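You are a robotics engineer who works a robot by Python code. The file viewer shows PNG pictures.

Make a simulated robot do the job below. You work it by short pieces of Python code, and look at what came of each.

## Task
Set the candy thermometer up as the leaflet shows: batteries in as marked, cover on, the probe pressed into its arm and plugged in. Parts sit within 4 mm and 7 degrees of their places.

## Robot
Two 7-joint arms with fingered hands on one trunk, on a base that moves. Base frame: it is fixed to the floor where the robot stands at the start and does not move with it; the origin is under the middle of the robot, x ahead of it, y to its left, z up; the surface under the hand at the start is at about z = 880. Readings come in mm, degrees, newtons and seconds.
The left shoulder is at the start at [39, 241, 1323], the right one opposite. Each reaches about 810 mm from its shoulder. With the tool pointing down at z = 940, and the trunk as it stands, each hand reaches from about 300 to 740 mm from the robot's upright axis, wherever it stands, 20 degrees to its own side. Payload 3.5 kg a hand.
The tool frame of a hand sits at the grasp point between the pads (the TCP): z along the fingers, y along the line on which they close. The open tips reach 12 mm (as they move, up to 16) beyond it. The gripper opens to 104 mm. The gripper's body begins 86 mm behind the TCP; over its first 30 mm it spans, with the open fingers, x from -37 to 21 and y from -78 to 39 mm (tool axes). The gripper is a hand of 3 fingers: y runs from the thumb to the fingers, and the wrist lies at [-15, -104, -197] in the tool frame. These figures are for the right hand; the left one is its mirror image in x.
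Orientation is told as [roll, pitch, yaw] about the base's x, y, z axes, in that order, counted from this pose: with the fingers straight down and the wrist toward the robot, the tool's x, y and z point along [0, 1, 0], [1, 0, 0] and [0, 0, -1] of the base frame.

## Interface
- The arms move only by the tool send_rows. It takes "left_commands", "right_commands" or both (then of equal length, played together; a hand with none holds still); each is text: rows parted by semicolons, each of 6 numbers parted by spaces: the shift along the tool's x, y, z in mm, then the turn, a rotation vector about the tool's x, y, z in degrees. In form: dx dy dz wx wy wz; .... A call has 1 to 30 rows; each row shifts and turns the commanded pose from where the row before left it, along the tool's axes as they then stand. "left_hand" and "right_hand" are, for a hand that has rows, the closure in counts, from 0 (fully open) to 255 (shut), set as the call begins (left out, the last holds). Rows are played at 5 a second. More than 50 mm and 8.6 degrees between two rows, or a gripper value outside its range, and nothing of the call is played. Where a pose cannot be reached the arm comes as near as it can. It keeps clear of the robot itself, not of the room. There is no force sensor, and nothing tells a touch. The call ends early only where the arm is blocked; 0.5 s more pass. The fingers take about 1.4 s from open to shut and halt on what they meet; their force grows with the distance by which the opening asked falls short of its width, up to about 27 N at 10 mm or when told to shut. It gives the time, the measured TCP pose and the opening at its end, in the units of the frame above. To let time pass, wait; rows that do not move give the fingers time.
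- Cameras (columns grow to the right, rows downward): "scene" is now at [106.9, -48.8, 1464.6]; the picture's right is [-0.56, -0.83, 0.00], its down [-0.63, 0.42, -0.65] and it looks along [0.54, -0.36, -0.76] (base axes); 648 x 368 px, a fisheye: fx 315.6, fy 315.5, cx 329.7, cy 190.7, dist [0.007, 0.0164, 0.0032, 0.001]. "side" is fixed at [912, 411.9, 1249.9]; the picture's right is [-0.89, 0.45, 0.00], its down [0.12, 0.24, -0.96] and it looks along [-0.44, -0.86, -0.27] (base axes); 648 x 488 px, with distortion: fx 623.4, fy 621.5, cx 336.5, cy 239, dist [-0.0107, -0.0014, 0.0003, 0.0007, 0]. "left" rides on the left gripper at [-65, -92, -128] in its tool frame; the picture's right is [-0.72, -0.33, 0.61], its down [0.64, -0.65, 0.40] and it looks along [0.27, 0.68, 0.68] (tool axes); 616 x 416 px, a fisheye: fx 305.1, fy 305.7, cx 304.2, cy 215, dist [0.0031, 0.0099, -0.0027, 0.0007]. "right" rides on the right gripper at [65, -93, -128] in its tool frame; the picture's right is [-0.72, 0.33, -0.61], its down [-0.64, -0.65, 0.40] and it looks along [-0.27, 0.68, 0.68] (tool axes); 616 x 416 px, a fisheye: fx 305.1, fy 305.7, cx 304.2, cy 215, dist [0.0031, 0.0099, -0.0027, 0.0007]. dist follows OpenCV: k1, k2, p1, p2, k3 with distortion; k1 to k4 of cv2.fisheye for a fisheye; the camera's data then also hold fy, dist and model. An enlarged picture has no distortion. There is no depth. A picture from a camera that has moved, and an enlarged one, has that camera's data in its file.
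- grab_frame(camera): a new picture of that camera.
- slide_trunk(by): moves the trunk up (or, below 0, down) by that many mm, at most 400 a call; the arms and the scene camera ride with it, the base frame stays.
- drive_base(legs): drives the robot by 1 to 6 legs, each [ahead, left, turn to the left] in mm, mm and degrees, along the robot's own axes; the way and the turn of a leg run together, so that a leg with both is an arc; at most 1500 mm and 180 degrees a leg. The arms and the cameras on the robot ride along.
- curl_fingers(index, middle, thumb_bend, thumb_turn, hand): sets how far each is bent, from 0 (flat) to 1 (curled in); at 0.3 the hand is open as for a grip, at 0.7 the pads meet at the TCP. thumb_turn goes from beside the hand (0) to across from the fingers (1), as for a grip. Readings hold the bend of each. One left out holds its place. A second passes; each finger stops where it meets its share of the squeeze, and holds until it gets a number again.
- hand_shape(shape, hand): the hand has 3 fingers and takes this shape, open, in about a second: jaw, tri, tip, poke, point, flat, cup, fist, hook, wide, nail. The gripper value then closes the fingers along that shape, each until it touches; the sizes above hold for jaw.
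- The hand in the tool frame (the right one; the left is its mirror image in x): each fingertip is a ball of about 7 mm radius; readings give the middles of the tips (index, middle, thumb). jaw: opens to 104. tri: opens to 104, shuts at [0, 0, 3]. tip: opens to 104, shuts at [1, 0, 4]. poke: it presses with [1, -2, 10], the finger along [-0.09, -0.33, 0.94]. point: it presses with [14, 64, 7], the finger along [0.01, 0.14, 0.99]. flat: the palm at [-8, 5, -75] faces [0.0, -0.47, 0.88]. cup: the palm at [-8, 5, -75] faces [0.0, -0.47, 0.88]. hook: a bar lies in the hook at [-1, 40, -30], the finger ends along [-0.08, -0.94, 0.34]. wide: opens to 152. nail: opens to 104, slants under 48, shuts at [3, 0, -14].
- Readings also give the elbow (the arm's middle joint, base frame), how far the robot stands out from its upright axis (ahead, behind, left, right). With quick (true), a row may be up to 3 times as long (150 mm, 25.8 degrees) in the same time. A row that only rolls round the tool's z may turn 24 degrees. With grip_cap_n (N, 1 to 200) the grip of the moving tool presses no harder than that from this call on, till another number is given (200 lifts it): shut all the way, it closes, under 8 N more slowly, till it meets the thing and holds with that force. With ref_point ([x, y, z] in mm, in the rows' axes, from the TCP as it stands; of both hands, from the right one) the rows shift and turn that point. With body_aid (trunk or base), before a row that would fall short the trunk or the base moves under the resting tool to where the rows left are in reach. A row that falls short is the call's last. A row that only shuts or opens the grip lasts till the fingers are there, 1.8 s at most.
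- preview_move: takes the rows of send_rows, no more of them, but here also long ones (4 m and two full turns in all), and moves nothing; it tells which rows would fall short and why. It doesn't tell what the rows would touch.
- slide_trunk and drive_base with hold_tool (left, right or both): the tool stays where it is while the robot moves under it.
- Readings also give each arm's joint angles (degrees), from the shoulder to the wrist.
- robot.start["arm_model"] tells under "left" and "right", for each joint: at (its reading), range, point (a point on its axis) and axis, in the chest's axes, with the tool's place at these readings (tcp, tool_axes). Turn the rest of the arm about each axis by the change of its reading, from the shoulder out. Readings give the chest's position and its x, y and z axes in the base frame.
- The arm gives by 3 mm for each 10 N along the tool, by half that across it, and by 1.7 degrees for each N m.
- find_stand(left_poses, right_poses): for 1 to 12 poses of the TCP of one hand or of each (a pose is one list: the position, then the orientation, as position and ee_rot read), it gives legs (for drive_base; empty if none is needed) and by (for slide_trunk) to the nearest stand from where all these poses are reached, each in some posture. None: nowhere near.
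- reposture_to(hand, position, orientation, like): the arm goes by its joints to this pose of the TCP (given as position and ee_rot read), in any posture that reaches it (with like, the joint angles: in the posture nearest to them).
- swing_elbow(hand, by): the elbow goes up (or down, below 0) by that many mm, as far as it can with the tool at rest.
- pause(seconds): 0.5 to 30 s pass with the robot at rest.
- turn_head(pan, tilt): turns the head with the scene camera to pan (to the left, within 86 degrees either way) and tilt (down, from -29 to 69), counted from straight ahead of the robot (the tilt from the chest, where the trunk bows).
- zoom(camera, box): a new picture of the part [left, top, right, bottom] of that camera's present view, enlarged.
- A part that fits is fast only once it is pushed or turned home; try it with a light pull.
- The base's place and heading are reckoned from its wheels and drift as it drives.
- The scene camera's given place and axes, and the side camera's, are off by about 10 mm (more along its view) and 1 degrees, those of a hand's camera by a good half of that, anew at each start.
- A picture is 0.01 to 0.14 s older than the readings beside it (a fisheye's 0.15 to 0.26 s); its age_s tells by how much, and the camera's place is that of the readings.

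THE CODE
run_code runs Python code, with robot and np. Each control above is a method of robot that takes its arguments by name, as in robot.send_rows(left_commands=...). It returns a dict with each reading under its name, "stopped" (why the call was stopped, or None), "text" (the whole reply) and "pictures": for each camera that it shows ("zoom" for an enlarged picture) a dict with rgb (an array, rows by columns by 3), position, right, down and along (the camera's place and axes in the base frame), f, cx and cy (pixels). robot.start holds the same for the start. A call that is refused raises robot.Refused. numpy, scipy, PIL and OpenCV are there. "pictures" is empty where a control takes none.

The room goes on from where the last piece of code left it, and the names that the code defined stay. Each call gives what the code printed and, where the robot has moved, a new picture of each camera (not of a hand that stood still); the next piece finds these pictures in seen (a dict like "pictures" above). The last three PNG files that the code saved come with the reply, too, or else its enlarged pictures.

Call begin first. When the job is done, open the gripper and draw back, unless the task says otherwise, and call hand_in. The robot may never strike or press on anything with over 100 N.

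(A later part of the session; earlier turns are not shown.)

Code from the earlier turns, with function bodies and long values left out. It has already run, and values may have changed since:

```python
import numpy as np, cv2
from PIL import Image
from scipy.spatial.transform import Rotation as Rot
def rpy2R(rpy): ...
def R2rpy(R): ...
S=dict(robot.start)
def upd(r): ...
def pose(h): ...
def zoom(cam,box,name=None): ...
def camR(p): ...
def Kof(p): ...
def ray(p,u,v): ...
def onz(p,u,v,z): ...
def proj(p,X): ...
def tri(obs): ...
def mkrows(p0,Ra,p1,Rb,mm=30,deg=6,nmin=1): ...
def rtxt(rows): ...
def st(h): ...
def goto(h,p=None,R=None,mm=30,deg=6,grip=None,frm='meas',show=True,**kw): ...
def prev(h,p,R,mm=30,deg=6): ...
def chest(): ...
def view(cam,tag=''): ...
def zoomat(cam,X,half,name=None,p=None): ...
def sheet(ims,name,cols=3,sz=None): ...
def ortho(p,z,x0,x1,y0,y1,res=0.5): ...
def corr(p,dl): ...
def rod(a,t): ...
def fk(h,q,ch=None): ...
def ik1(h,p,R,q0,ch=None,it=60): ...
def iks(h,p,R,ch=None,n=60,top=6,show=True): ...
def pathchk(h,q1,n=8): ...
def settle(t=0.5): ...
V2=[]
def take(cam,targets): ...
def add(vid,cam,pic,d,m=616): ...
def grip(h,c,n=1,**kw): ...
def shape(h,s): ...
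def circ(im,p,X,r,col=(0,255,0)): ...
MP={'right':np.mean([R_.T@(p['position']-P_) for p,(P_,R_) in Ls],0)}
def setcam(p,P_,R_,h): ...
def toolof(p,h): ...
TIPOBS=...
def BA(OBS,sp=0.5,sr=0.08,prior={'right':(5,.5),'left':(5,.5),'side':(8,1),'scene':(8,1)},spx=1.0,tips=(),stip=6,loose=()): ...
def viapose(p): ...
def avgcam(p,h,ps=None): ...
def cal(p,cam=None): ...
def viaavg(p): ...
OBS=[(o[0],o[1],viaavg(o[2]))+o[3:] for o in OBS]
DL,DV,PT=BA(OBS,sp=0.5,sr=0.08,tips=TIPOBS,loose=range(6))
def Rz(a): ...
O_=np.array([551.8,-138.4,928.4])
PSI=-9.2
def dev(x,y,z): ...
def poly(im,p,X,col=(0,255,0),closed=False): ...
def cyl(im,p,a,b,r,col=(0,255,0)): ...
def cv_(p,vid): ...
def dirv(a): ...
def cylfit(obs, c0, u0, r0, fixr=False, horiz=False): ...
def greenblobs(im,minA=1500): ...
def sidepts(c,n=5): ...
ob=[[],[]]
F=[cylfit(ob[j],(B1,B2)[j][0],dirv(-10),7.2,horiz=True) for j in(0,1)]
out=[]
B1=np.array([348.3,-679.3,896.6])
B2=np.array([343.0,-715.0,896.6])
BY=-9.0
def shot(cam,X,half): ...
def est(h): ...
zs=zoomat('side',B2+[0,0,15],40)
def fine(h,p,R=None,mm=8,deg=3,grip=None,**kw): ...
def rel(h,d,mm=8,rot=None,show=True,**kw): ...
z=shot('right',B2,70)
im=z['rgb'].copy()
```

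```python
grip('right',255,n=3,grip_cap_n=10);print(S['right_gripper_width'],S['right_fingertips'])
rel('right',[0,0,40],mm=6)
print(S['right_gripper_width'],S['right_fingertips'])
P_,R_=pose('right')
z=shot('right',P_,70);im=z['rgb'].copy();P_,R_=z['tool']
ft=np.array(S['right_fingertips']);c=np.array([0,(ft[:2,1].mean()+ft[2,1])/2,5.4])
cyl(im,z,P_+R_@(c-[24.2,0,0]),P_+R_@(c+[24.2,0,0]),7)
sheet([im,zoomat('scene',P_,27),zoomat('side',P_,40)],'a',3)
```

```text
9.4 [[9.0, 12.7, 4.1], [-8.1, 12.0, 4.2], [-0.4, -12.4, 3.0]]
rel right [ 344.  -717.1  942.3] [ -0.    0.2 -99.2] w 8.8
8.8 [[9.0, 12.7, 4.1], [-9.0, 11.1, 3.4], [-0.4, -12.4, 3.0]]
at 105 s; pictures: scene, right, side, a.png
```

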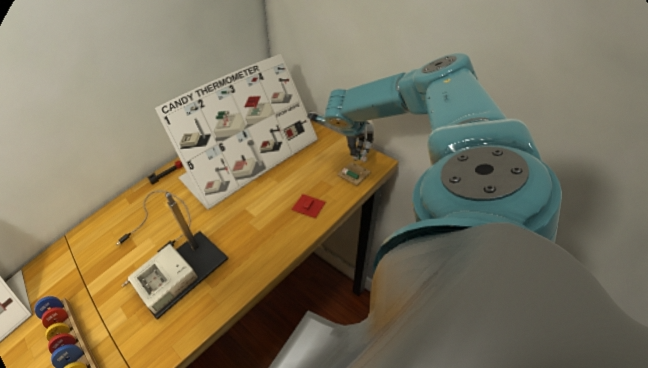

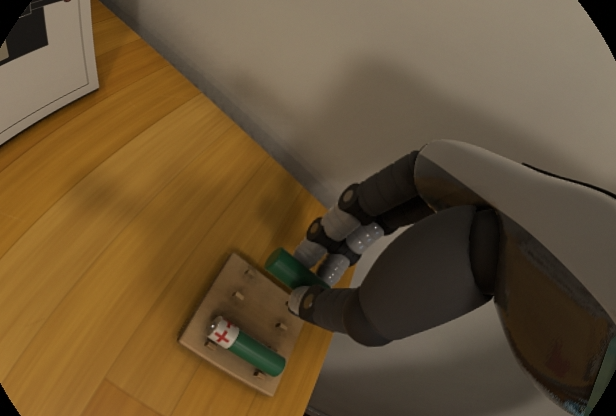

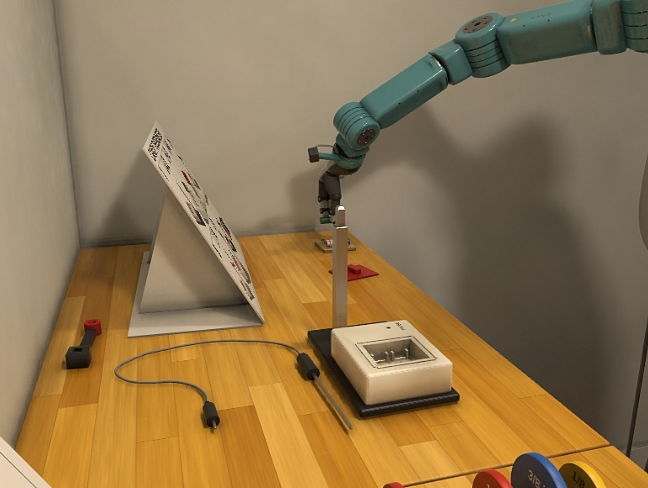

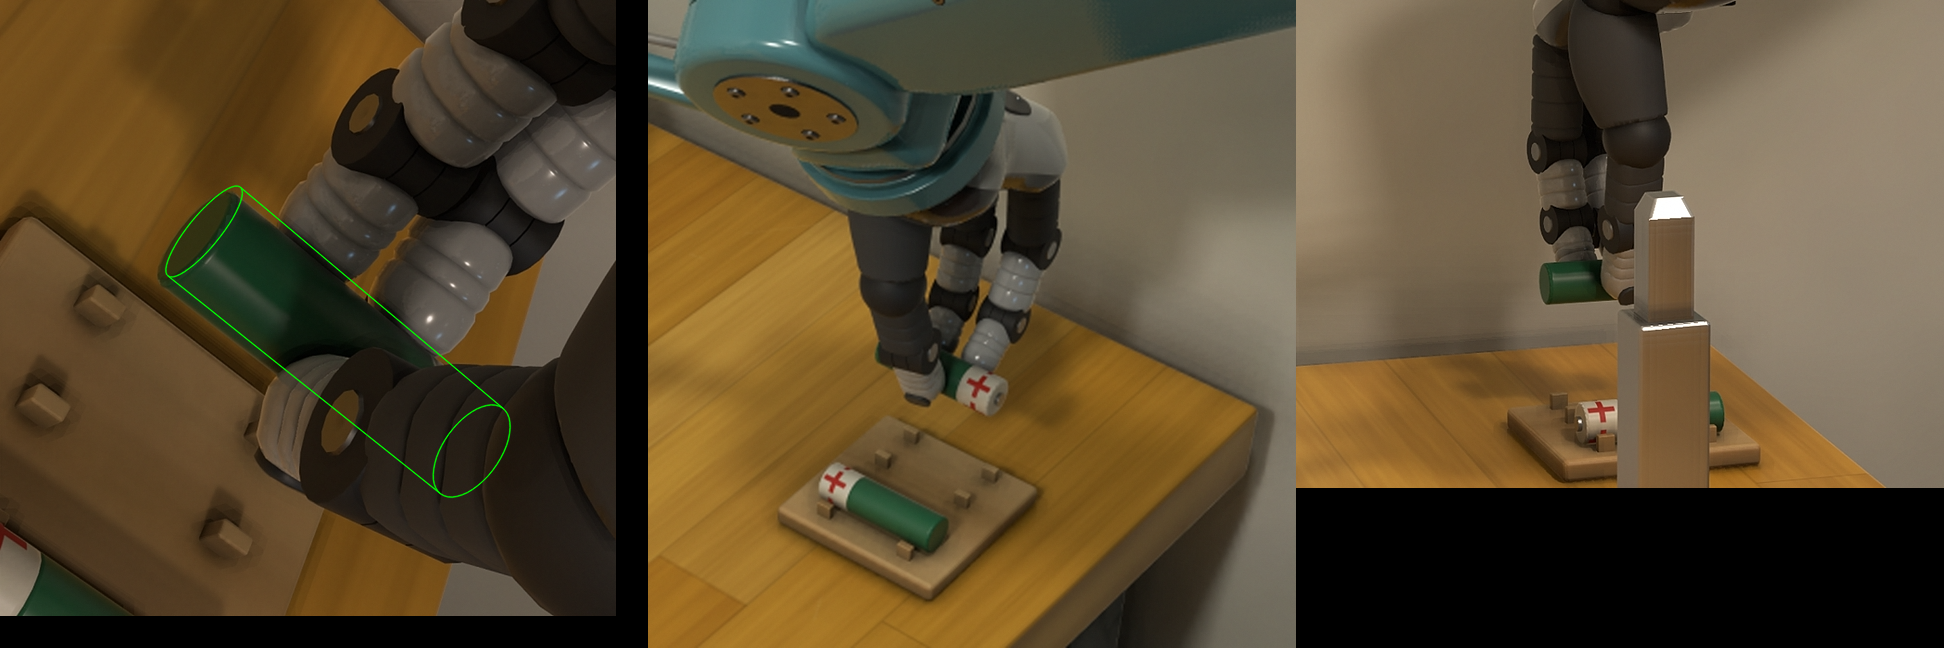

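```python
goto('right',[370,-620,1050],[0,0,-90],mm=30)
goto('right',[430,-350,1130],[0,0,-50],mm=30)
goto('right',[480,-150,1100],[0,-5,-15],mm=30)
Rp=rpy2R([0,-25,PSI]);cb=np.array([0,-0.3,6.4])
goto('right',dev(12.85,0,60)-Rp@cb,Rp,mm=20)
fine('right',dev(12.85,0,30)-Rp@cb,Rp)
print(S['right_gripper_width'],S['right_fingertips'])
def baywire(im,p,col=(0,255,255)):
    poly(im,p,[dev(*q) for q in[(-31.2,27,0),(31.2,27,0),(31.2,-27,0),(-31.2,-27,0)]],col,True)
    for k in'm1 m2 m3 m4 p1 p2 p3 p4 pn pf mn mf sock'.split():
        u,v=proj(p,dev(*DP[k]))[0];cv2.circle(im,(int(u*8),int(v*8)),24,col,1,cv2.LINE_AA,3)
DP={k[1:]:Rz(PSI).T@(PT[k]-O_) for k in PT if k[0]=='n'}
z=shot('right',dev(6,0,10),85);im=z['rgb'].copy();P_,R_=z['tool'];baywire(im,z)
cyl(im,z,P_+R_@(cb-[24.2,0,0]),P_+R_@(cb+[24.2,0,0]),7)
zs=zoomat('side',dev(0,0,10),55)
sheet([im,zs],'a',2)
```

```text
right [ 369.2 -619.1 1049.2] [  0.3  -0.1 -89.8] w 8.8 elb [  83.6 -539.7 1316.5] q [ 80.7  87.1 -91.8  98.5  50.7 -85.8 107.6]
right [ 429.2 -348.3 1130.1] [ -0.2  -0.3 -49.8] w 8.8 elb [ 187.  -504.7 1325.2] q [  91.7   66.   -88.3  126.4   54.3 -102.8  105.8]
right [ 479.6 -150.1 1101.6] [  0.4  -4.9 -15.2] w 8.8 elb [ 296.4 -404.6 1312.8] q [ 91.4  38.2 -95.  120.2  44.3 -91.3  98.8]
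right [ 563.7 -139.8  992.5] [ -0.4 -25.   -8.7] w 8.8 elb [ 302.1 -365.2 1239.1] q [  77.3   29.9 -108.1  100.7    5.5  -76.4  107.8]
fine right [ 560.5 -140.3  964.8] [  0.1 -24.6  -9.5] err [-1.6 -0.2  0.5] w 7.5
7.5 [[9.1, 10.6, 4.4], [-9.1, 11.1, 4.2], [0.2, -12.5, 2.5]]
at 115 s; pictures: scene, right, side, a.png
```

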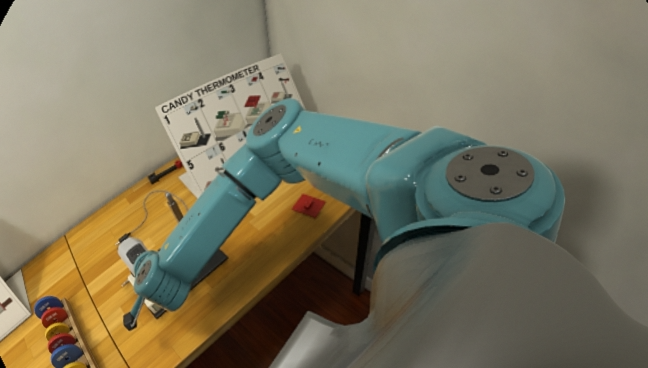

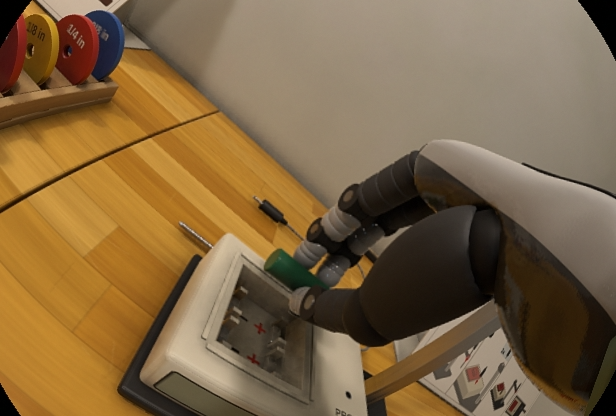

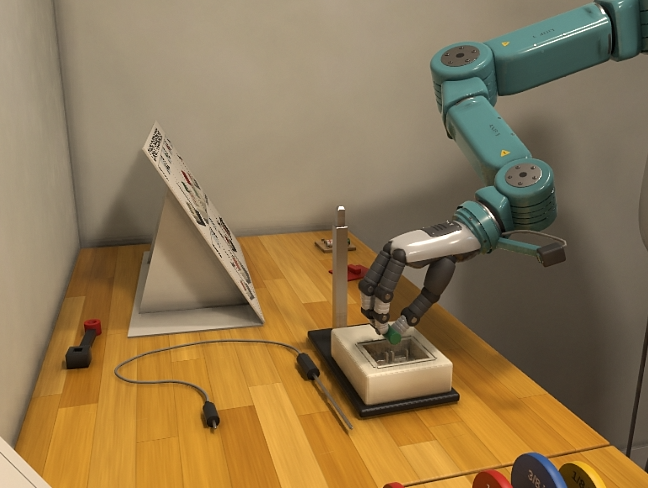

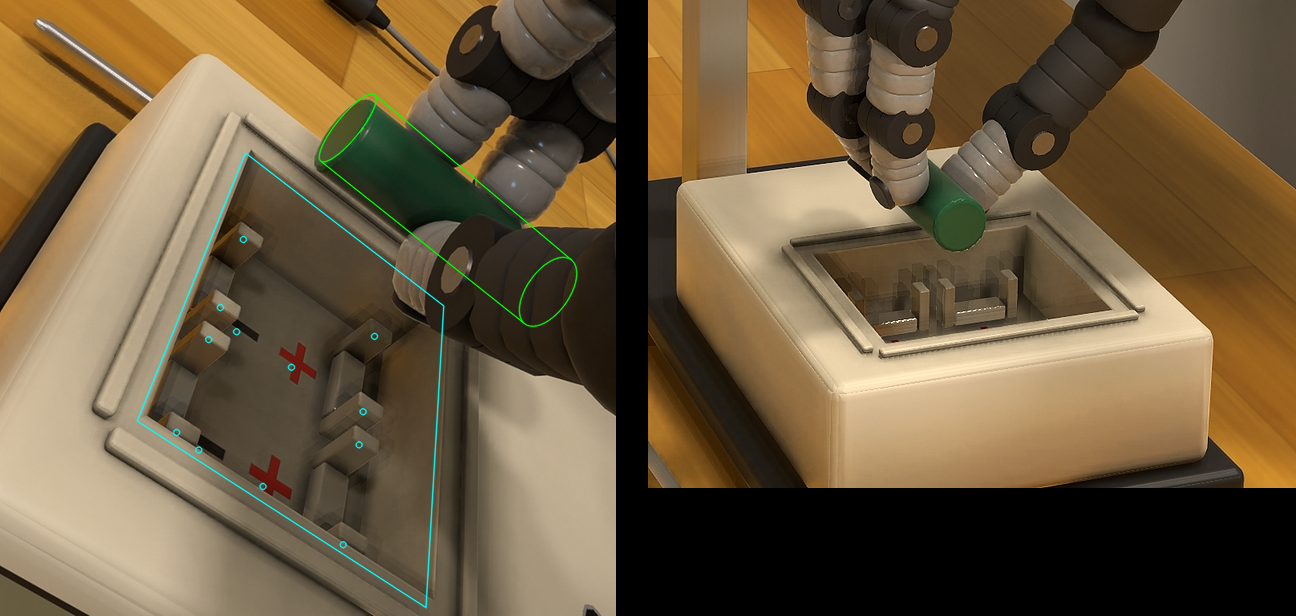

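```python
ZS=[zs,zoomat('side',[700,-130,885],100),zoomat('side',[370,-600,885],45)]
out=[]
for z_ in ZS:
    im=z_['rgb'].copy()
    for k in['K1','K2','K3','K4','ptip','plugtip','c1','c2','c3','c4','J1','J2','nA','nB','nC','nD','np1','np2','np3','np4','nsock']:
        u,v=proj(z_,PT[k])[0]
        if 0<u<648 and 0<v<488: cv2.circle(im,(int(u),int(v)),2,(0,255,255),1);cv2.putText(im,k,(int(u)+4,int(v)),0,0.35,(0,255,255))
    out.append(cv2.resize(im,None,fx=2,fy=2,interpolation=cv2.INTER_CUBIC))
for n,o in zip('abc',out):Image.fromarray(o).save(n+'.png')
```

```text
at 115 s; pictures: a.png, b.png, c.png
```

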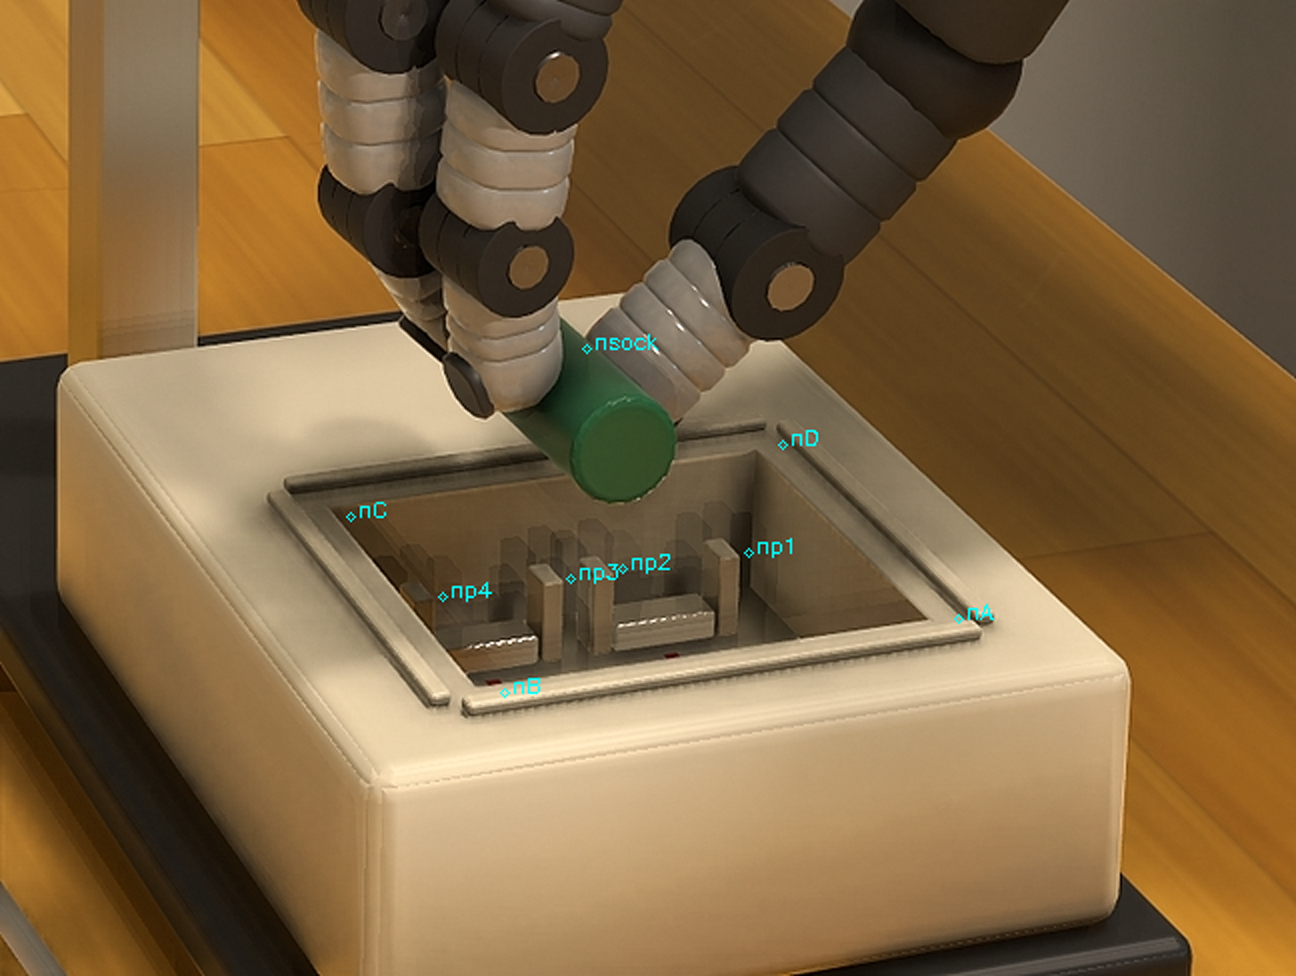

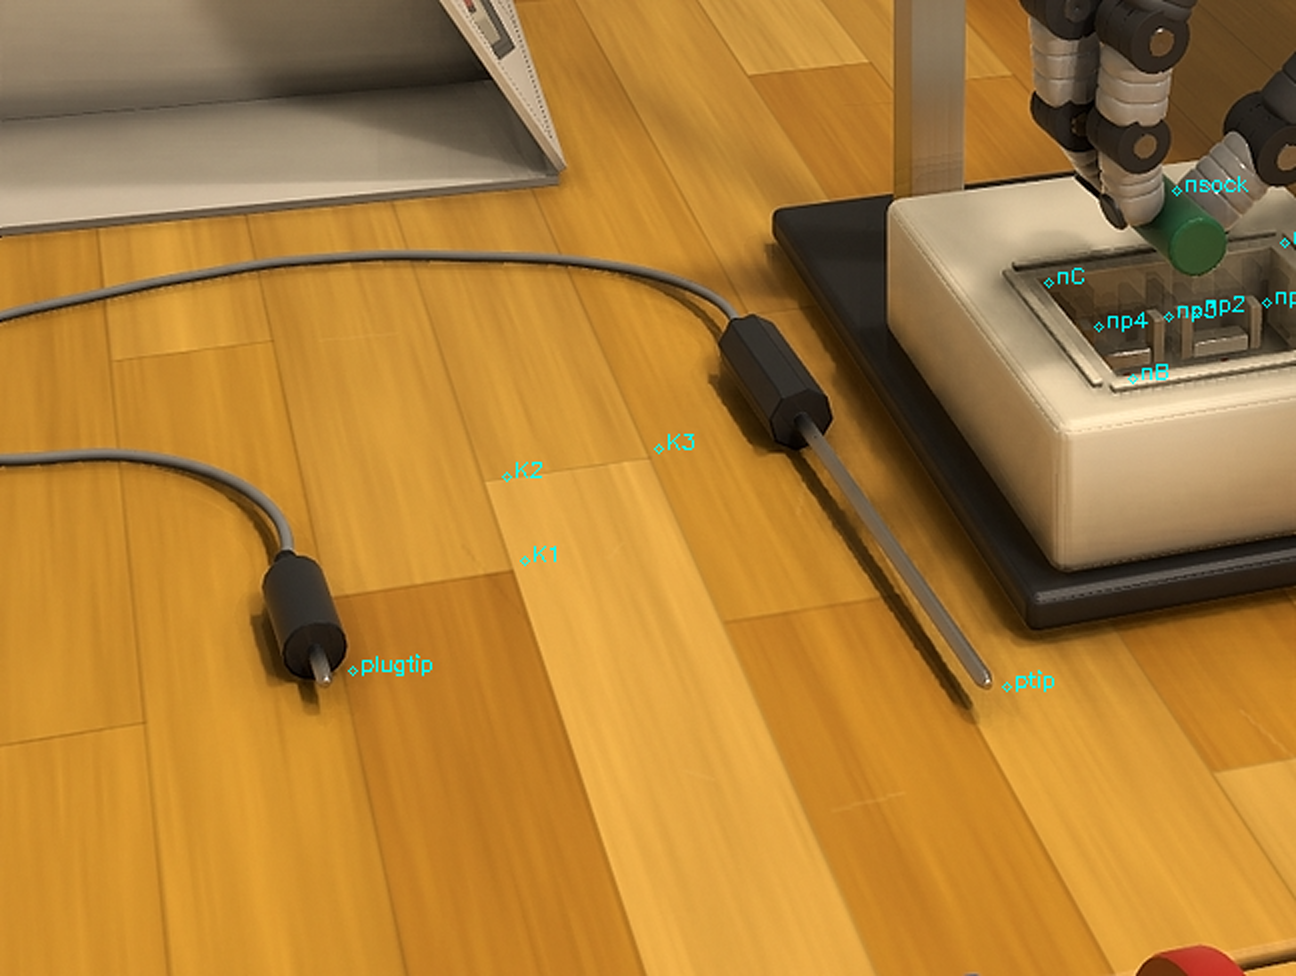

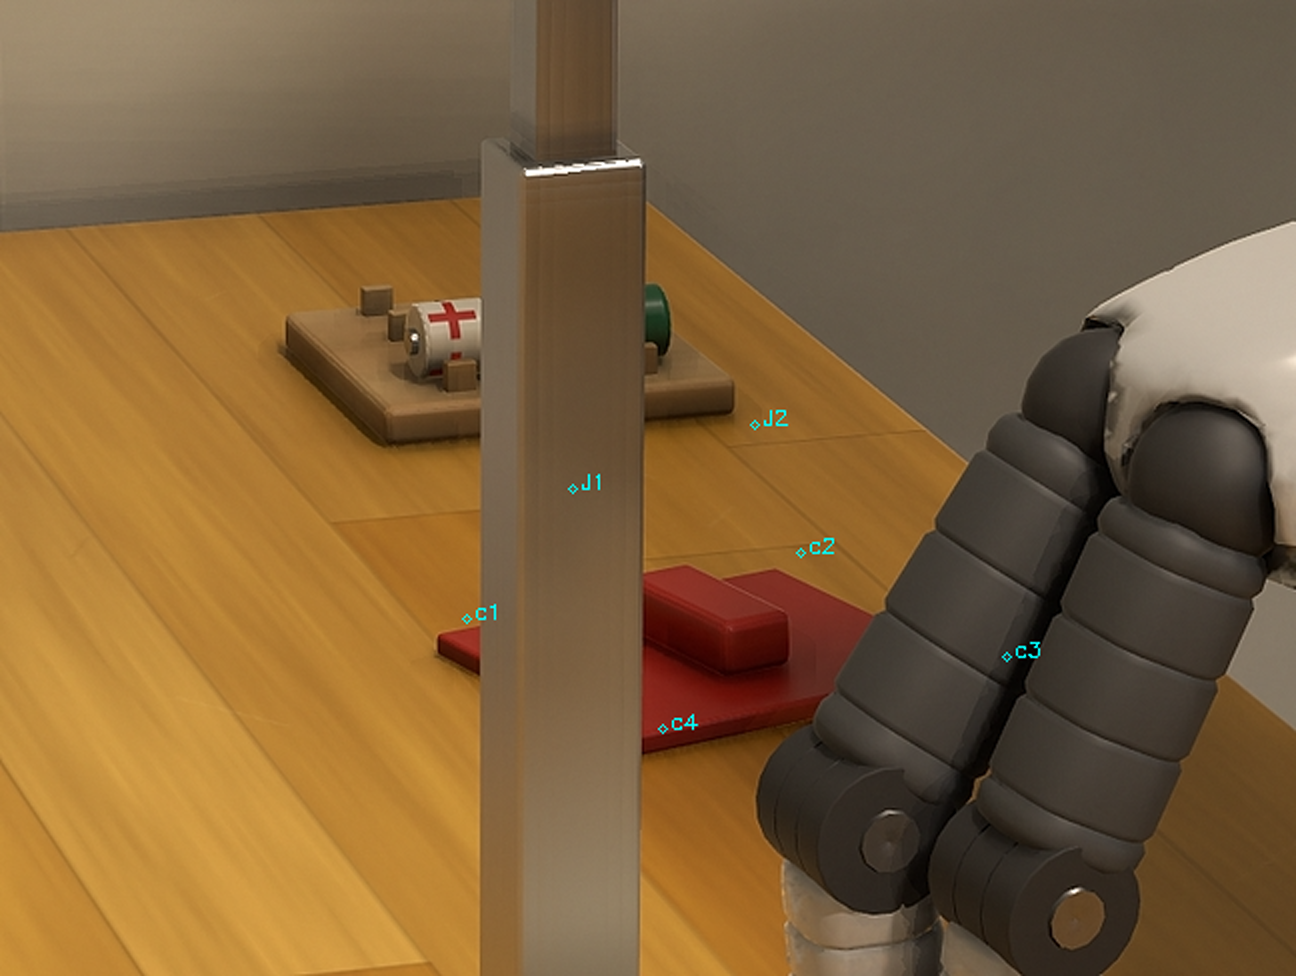

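```python
def h2(d): return {k:(u/2-.25,v/2-.25) for k,(u,v) in d.items()}
add(40,'side',ZS[0],h2(dict(nA=(928,620),nB=(478,688),nC=(326,506),nD=(756,450),np1=(722,543),np2=(596,560),np3=(544,569),np4=(417,586))),m=9999)
add(40,'side',ZS[1],h2(dict(K1=(512,571),K2=(485,482),K3=(648,458),ptip=(989,686),plugtip=(327,684))),m=9999)
add(40,'side',ZS[2],h2(dict(c1=(439,636),c2=(775,570),J2=(727,446),b1=(453,319))),m=9999)
zr=zoomat('right',dev(6,0,10),85);zr=avgcam(zr,'right')
add(41,'right',zr,dict(npn=(270,479),npf=(298,363),nB=(250,151),nm3=(222,302),nm2=(210,335),nm4=(248,234),np2=(364,438),np3=(367,405),nA=(148,416),ptip=(35,22)))
DL,DV,PT=BA(OBS,sp=0.5,sr=0.08,tips=TIPOBS,loose=range(6))
DL['side']=DL['side']+DV[40];print(DV[40],DV[41])
print([ (o[3],np.round(proj(corr(o[2],DL['side']),PT[o[3]])[0]-o[4:6],1).tolist()) for o in OBS if o[0]==40])
O_=np.mean([PT['n'+k] for k in 'ABCD'],0);DP={k[1:]:Rz(PSI).T@(PT[k]-O_) for k in PT if k[0]=='n'};print(O_,DP)
def todev(X): return Rz(PSI).T@(np.array(X)-O_)
pr_=corr(zr,DL['right']+DV[41]);ps_=cal(ZS[0])
E,e=tri([(pr_,348,129),(ps_,311.8,224.8)]);print(todev(E),e)
c,u,r_,res=cylfit([(pr_,380,97),(pr_,475,186),(pr_,322,163),(pr_,402,229),(ps_,283,160),(ps_,331,204),(ps_,254,206),(ps_,291,241)],dev(12,0,30),dirv(PSI+90),7,fixr=True)
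print(todev(c),Rz(PSI).T@u*100,res)
print(todev(c+u*((E-c)@u-24.3)))
```

```text
cost 127.8 rms 0.75 tips [-11.   1.  -4.   1.   0.   0.  -6.   4.   2. -10.   2.   0.]
right [-6.62, -2.59, 10.02, -0.2, -0.28, -0.3] +- [0.53, 0.54, 0.86, 0.13, 0.13, 0.13]
side [0.0, 2.26, -5.75, 0.24, 0.21, -0.25] +- [1.97, 1.94, 3.44, 0.14, 0.12, 0.25]
[-0.  0. -0.  0.  0. -0.] [-0.2  0.1 -0.5 -0.  -0.  -0. ]
[('nA', [0.2, -1.7]), ('nB', [-0.7, -1.1]), ('nC', [0.6, 1.1]), ('nD', [-0.9, -2.0]), ('np1', [0.0, 0.9]), ('np2', [0.3, 1.1]), ('np3', [0.5, 1.5]), ('np4', [0.4, 0.9]), ('K1', [-1.9, -1.2]), ('K2', [1.8, 0.9]), ('K3', [-2.3, -1.3]), ('ptip', [0.3, -0.0]), ('plugtip', [0.2, -0.1]), ('c1', [0.7, 0.0]), ('c2', [-0.6, 0.3]), ('J2', [1.1, -0.6]), ('b1', [-1.3, 0.1])]
[ 551.7 -138.3  929.2] {'A': array([-31.2,  26.9,   0.1]), 'B': array([31.1, 26.9, -0.1]), 'C': array([ 31.2, -27. ,  -0.3]), 'D': array([-31.1, -26.8,   0.3]), 'm1': array([-22.2,  17.3,  -8.4]), 'm2': array([-3.8, 17.3, -9.1]), 'm3': array([ 3.6, 17.4, -8.8]), 'm4': array([21.9, 17.3, -9. ]), 'mf': array([ 12.7,   7.4, -19.7]), 'mn': array([-12.9,   7.3, -20.1]), 'p1': array([-22.1, -16.7,  -8.6]), 'p2': array([ -3.8, -16.8,  -8.5]), 'p3': array([  3.6, -16.9,  -9. ]), 'p4': array([ 21.9, -17. ,  -8.6]), 'pf': array([ 13.4,  -6.2, -19.8]), 'pn': array([-12.4,  -6.1, -19.5]), 'sock': array([-18.1, -64.1,   1.1])}
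[11.2 23.9 28.7] [0.8, 0.8]
[11.8 -0.  28.3] [ 0.5 99.9  4.4] [ 0.3 -0.1  0.3 -0.1 -0.1 -0.2 -0.1 -0.2]
[11.8 -0.4 28.3]
at 115 s; pictures: 233_zoom.png
```

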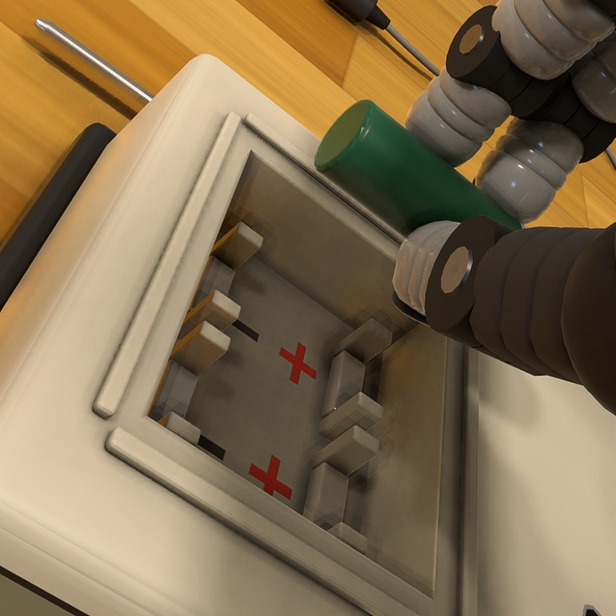

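```python
def dv(x,y,z): return Rz(PSI)@np.array([x,y,z],float)
rel('right',dv(1.0,1.0,-20),mm=5)
print(S['right_fingertips'])
def look2(X,hr=70,hs=45,wire=None):
    a=shot('right',X,hr);b=shot('side',X,hs);ims=[a['rgb'].copy(),b['rgb'].copy()]
    if wire:
        for im,p in zip(ims,(a,b)):wire(im,p)
    sheet(ims,'a',2);return a,b
def w(im,p):
    baywire(im,p);cyl(im,p,dev(12.8,25,8.3),dev(12.8,-23.5,8.3),7)
a,b=look2(dev(8,0,3),wire=w)
```

```text
rel right [ 561.5 -139.   944.9] [  0.1 -24.6  -9.5] w 7.1
[[9.1, 10.6, 4.4], [-9.1, 11.1, 4.2], [0.2, -12.5, 2.5]]
at 117 s; pictures: scene, right, side, a.png
```

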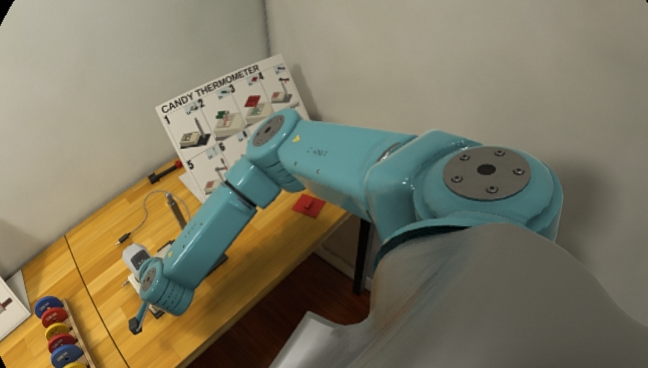

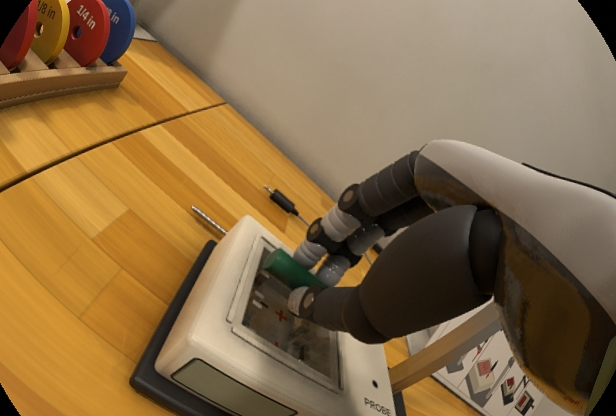

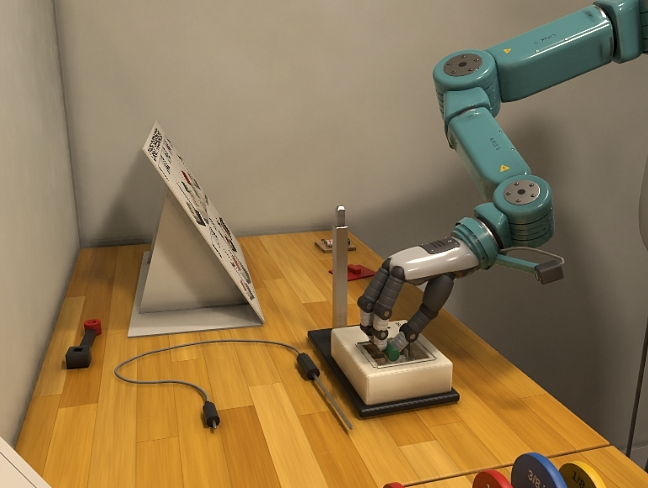

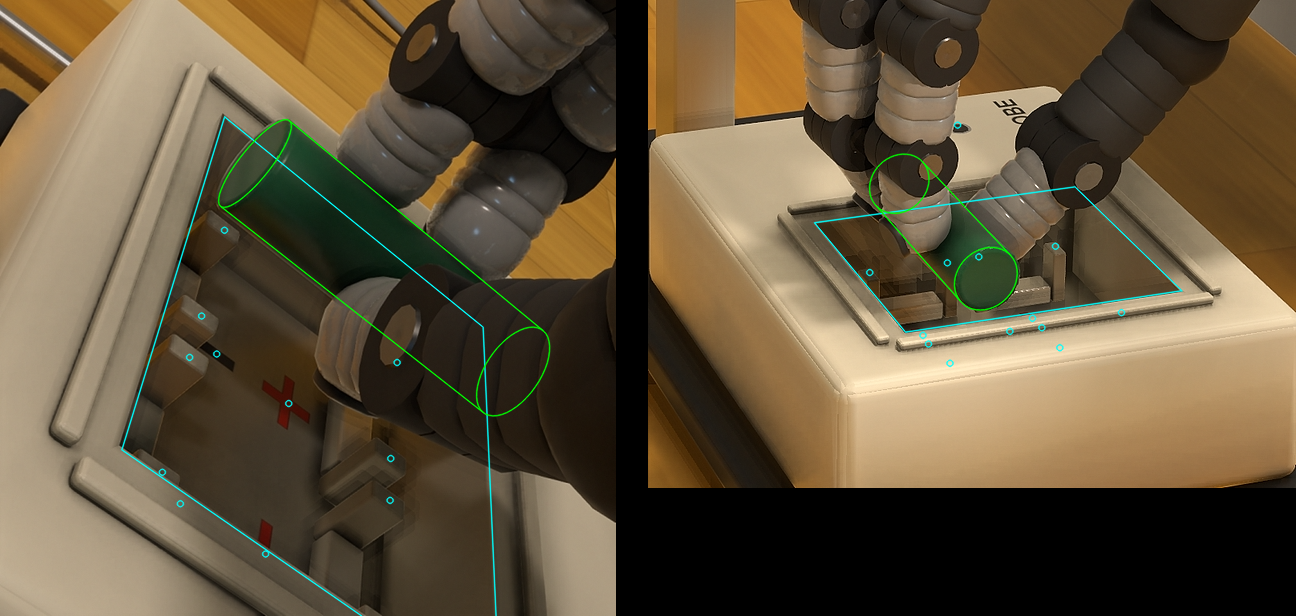

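```python
rel('right',dv(0,0,-10),mm=2.5)
print(S['right_fingertips'])
def w(im,p):
    baywire(im,p);cyl(im,p,dev(12.8,25,-1.7),dev(12.8,-23.5,-1.7),7)
a,b=look2(dev(8,0,0),wire=w)
```

```text
rel right [ 561.4 -139.7  936.5] [  0.1 -24.7  -9.5] w 7.0
[[9.1, 10.6, 4.4], [-8.8, 10.6, 2.8], [0.2, -12.5, 2.5]]
at 118 s; pictures: scene, right, side, a.png
```

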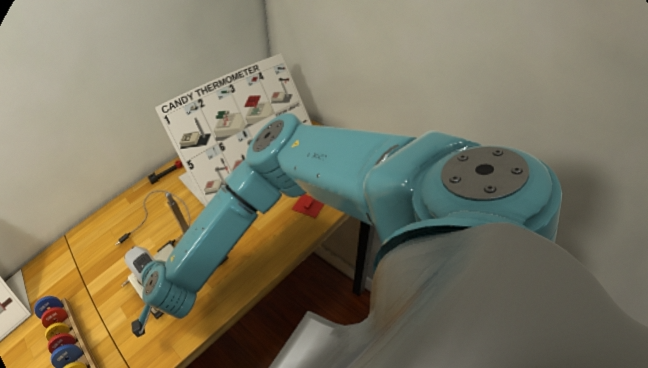

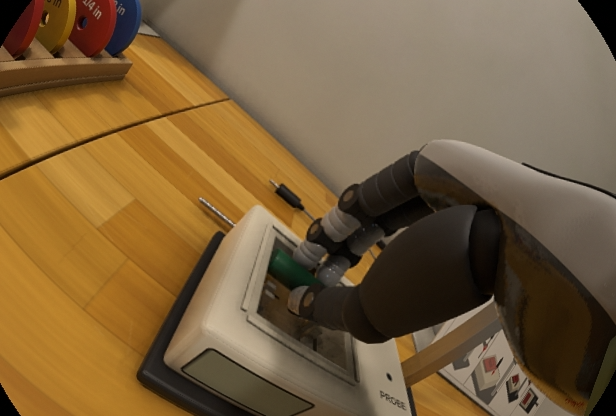

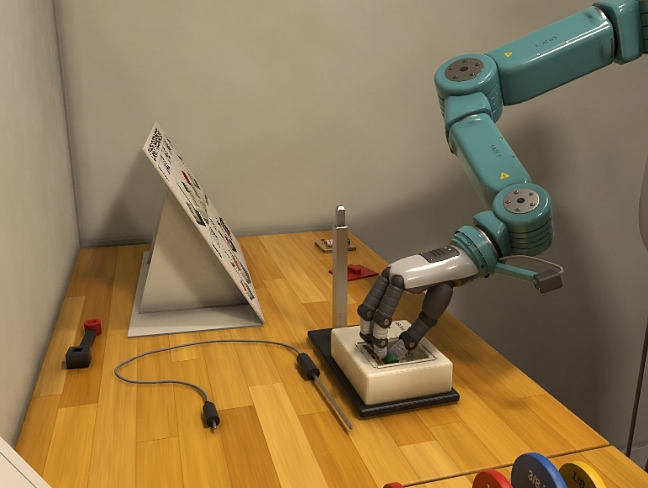

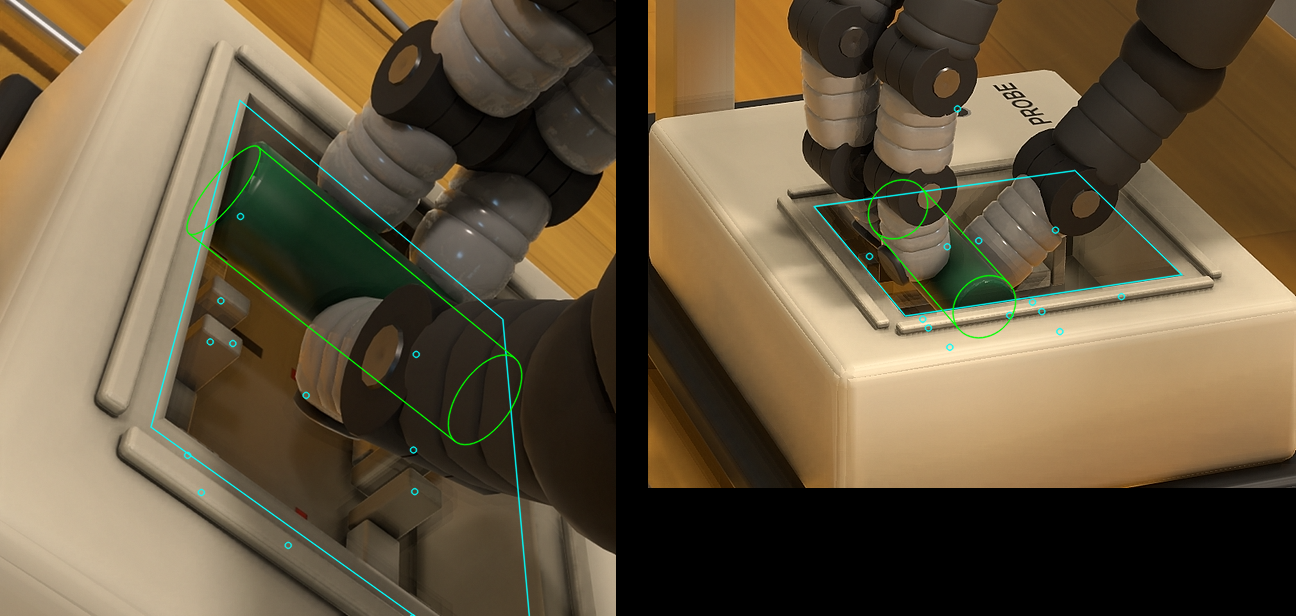

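```python
grip('right',214,n=3);print(S['right_gripper_width'],S['right_fingertips'])
a0=shot('side',dev(8,0,0),45)
rel('right',dv(-8,0,30),mm=5)
goto('right',dev(0,0,75),[0,10,PSI],mm=15,deg=5);settle()
def w(im,p):
    baywire(im,p);cyl(im,p,dev(12.8,25,-9.5),dev(12.8,-23.5,-9.5),7)
a,b=look2(dev(5,0,-5),hr=60,wire=w);sheet([a0,b],'b',2)
```

```text
16.9 [[8.7, 15.1, 3.9], [-9.0, 14.8, 4.0], [0.1, -16.9, 2.4]]
rel right [ 553.2 -138.   964.4] [  0.1 -24.6  -9.5] w 17.2
right [ 552.  -137.3 1005. ] [ 0.   9.6 -9.2] w 17.2 elb [ 314.  -358.  1284.8] q [ 85.8  28.2 -99.7  85.9  57.1 -68.   76.7]
at 126 s; pictures: scene, right, side, a.png, b.png
```

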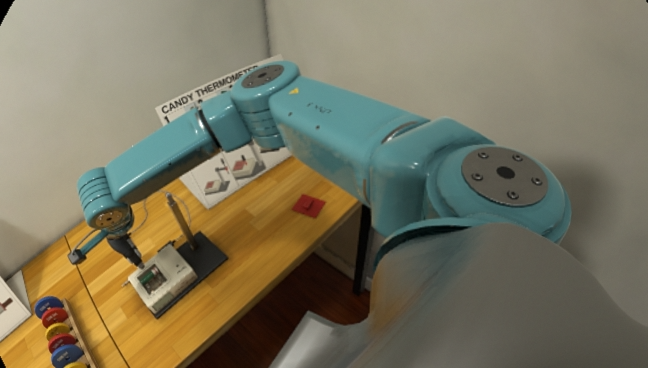

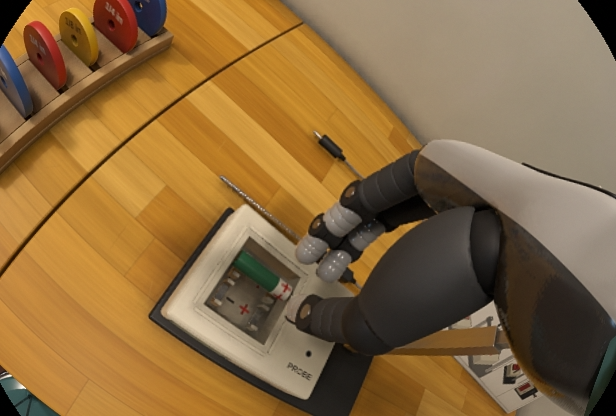

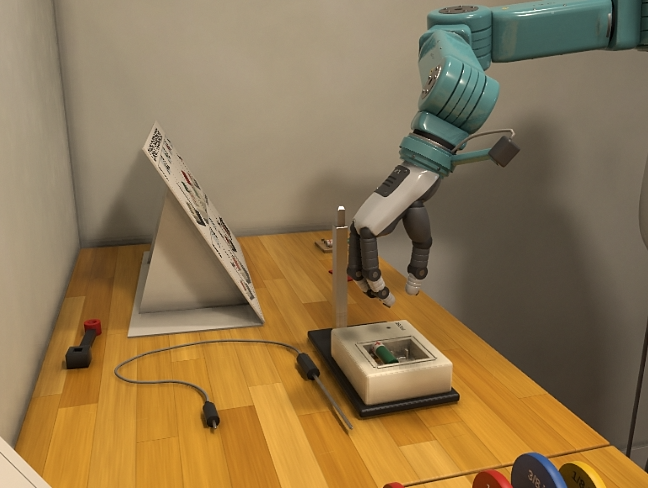

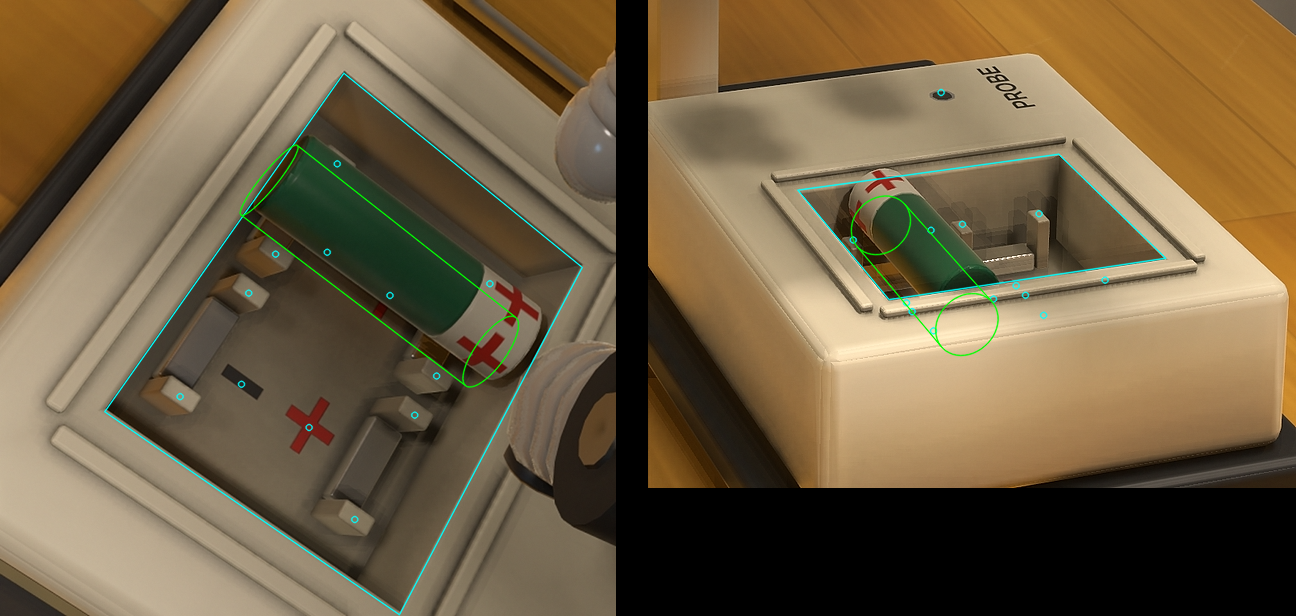

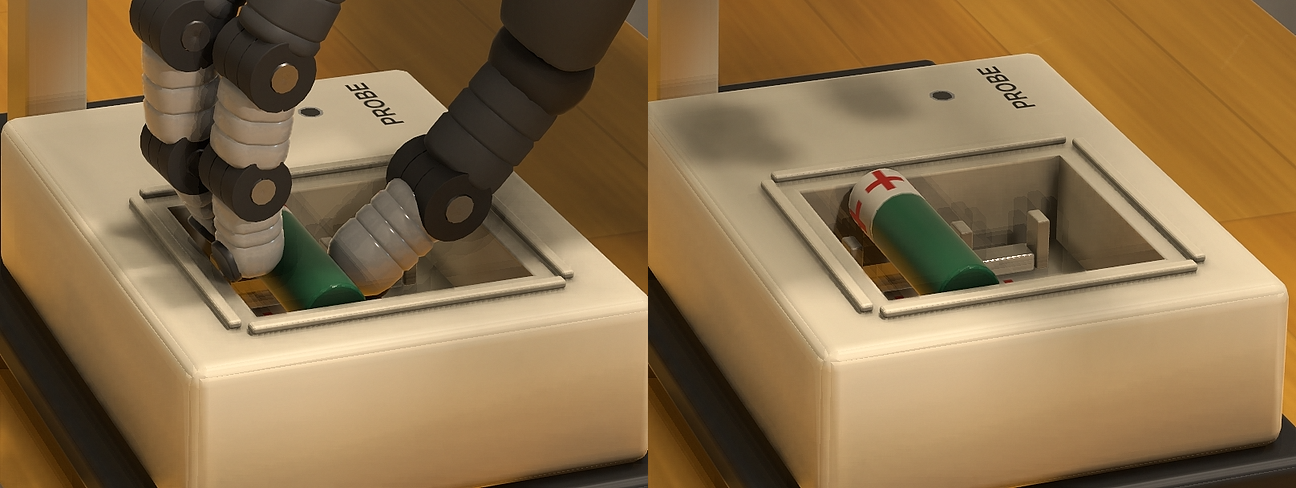

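```python
ob=[(a,*uv) for uv in sidepts(greenblobs(a['rgb'])[0],2)]+[(b,260,182+0),(b,341,268),(b,222,245),(b,255,286)]
c,u,r_,res=cylfit(ob[:4]+[(b,280,200),(b,341,266),(b,222,243),(b,252,283)],dev(12.8,0,-4),dirv(PSI+90),7,fixr=True);print(todev(c),Rz(PSI).T@u*100,res)
goto('right',dev(12.8,0,50),[0,0,PSI])
shape('right','poke');settle();print(S['right_gripper_width'],S['right_fingertips'],S['right_bend'])
a,b=look2(dev(5,0,35),hr=90,hs=70)
```

```text
[13.8 -0.  -2.8] [ -2.  100.    0.7] [-0.4 -0.3 -0.4 -0.3  1.1  0.6  0.3  1.4]
right [ 563.8 -141.4  978.9] [-0.1  0.4 -9.1] w 17.2 elb [ 311.2 -359.9 1264. ] q [  82.2   28.5 -102.3   88.1   41.9  -64.9   86. ]
0.2 [[2.1, 0.9, 2.4], [-9.2, -3.8, -46.5], [7.6, -2.9, -40.6]] [0.71, 0.93, 1.0, 0.99]
at 132 s; pictures: scene, right, side, a.png
```

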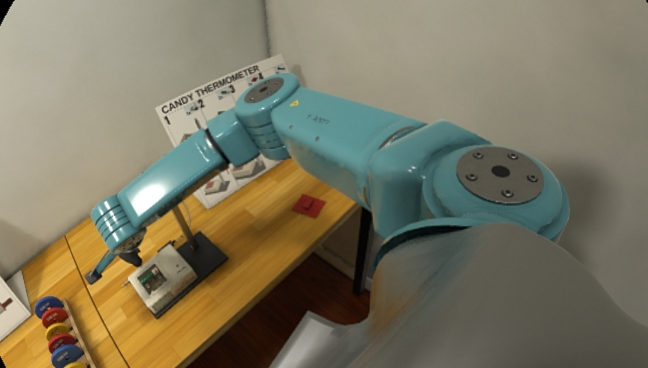

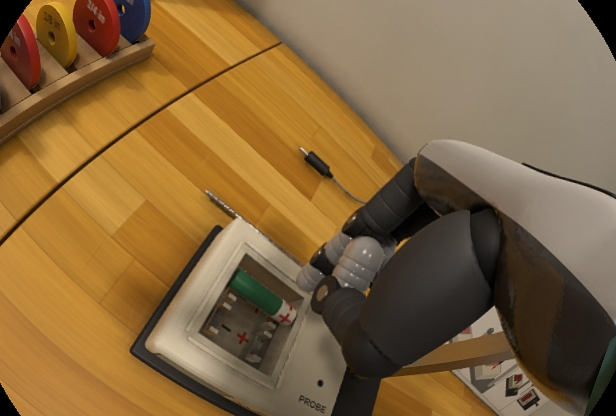

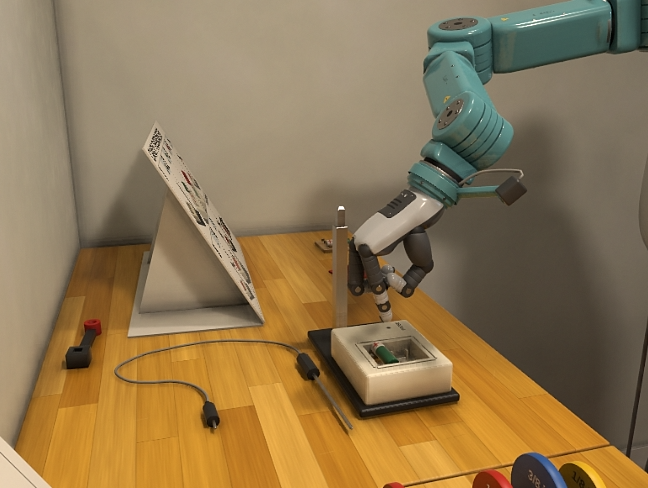

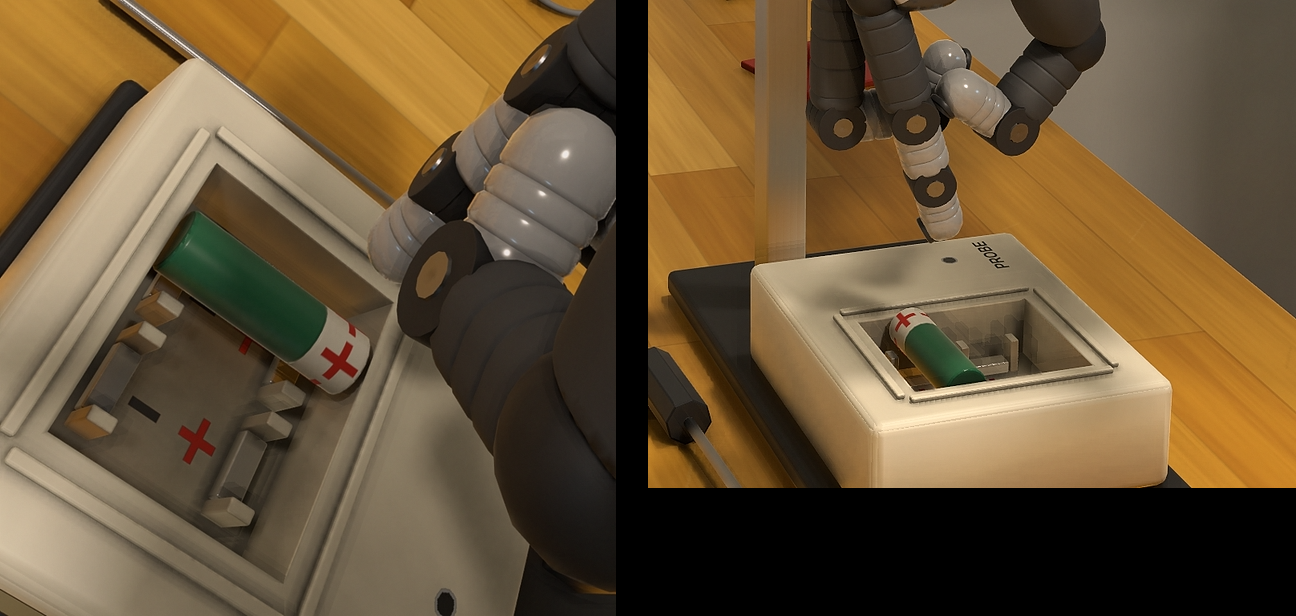

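```python
Rk=rpy2R([0,-12,PSI]);tipk=np.array([2.1,0.9,2.4])
goto('right',dev(12.8,0,28)-Rk@tipk,Rk,mm=10,deg=4)
fine('right',dev(12.8,0,14)-Rk@tipk,Rk,mm=5)
def w(im,p):
    baywire(im,p);circ(im,p,dev(12.8,0,14),7)
a,b=look2(dev(8,0,3),wire=w)
```

```text
right [ 562.9 -140.8  959.6] [  0.  -12.3  -9.2] w 0.2 elb [ 306.3 -363.6 1241.7] q [  78.4   29.  -106.7   93.9   20.8  -67.7  100.8]
fine right [ 563.2 -143.4  945.6] [  0.1 -12.2  -9.2] err [ 0.6 -1.2  0.3] w 0.2
at 138 s; pictures: scene, right, side, a.png
```

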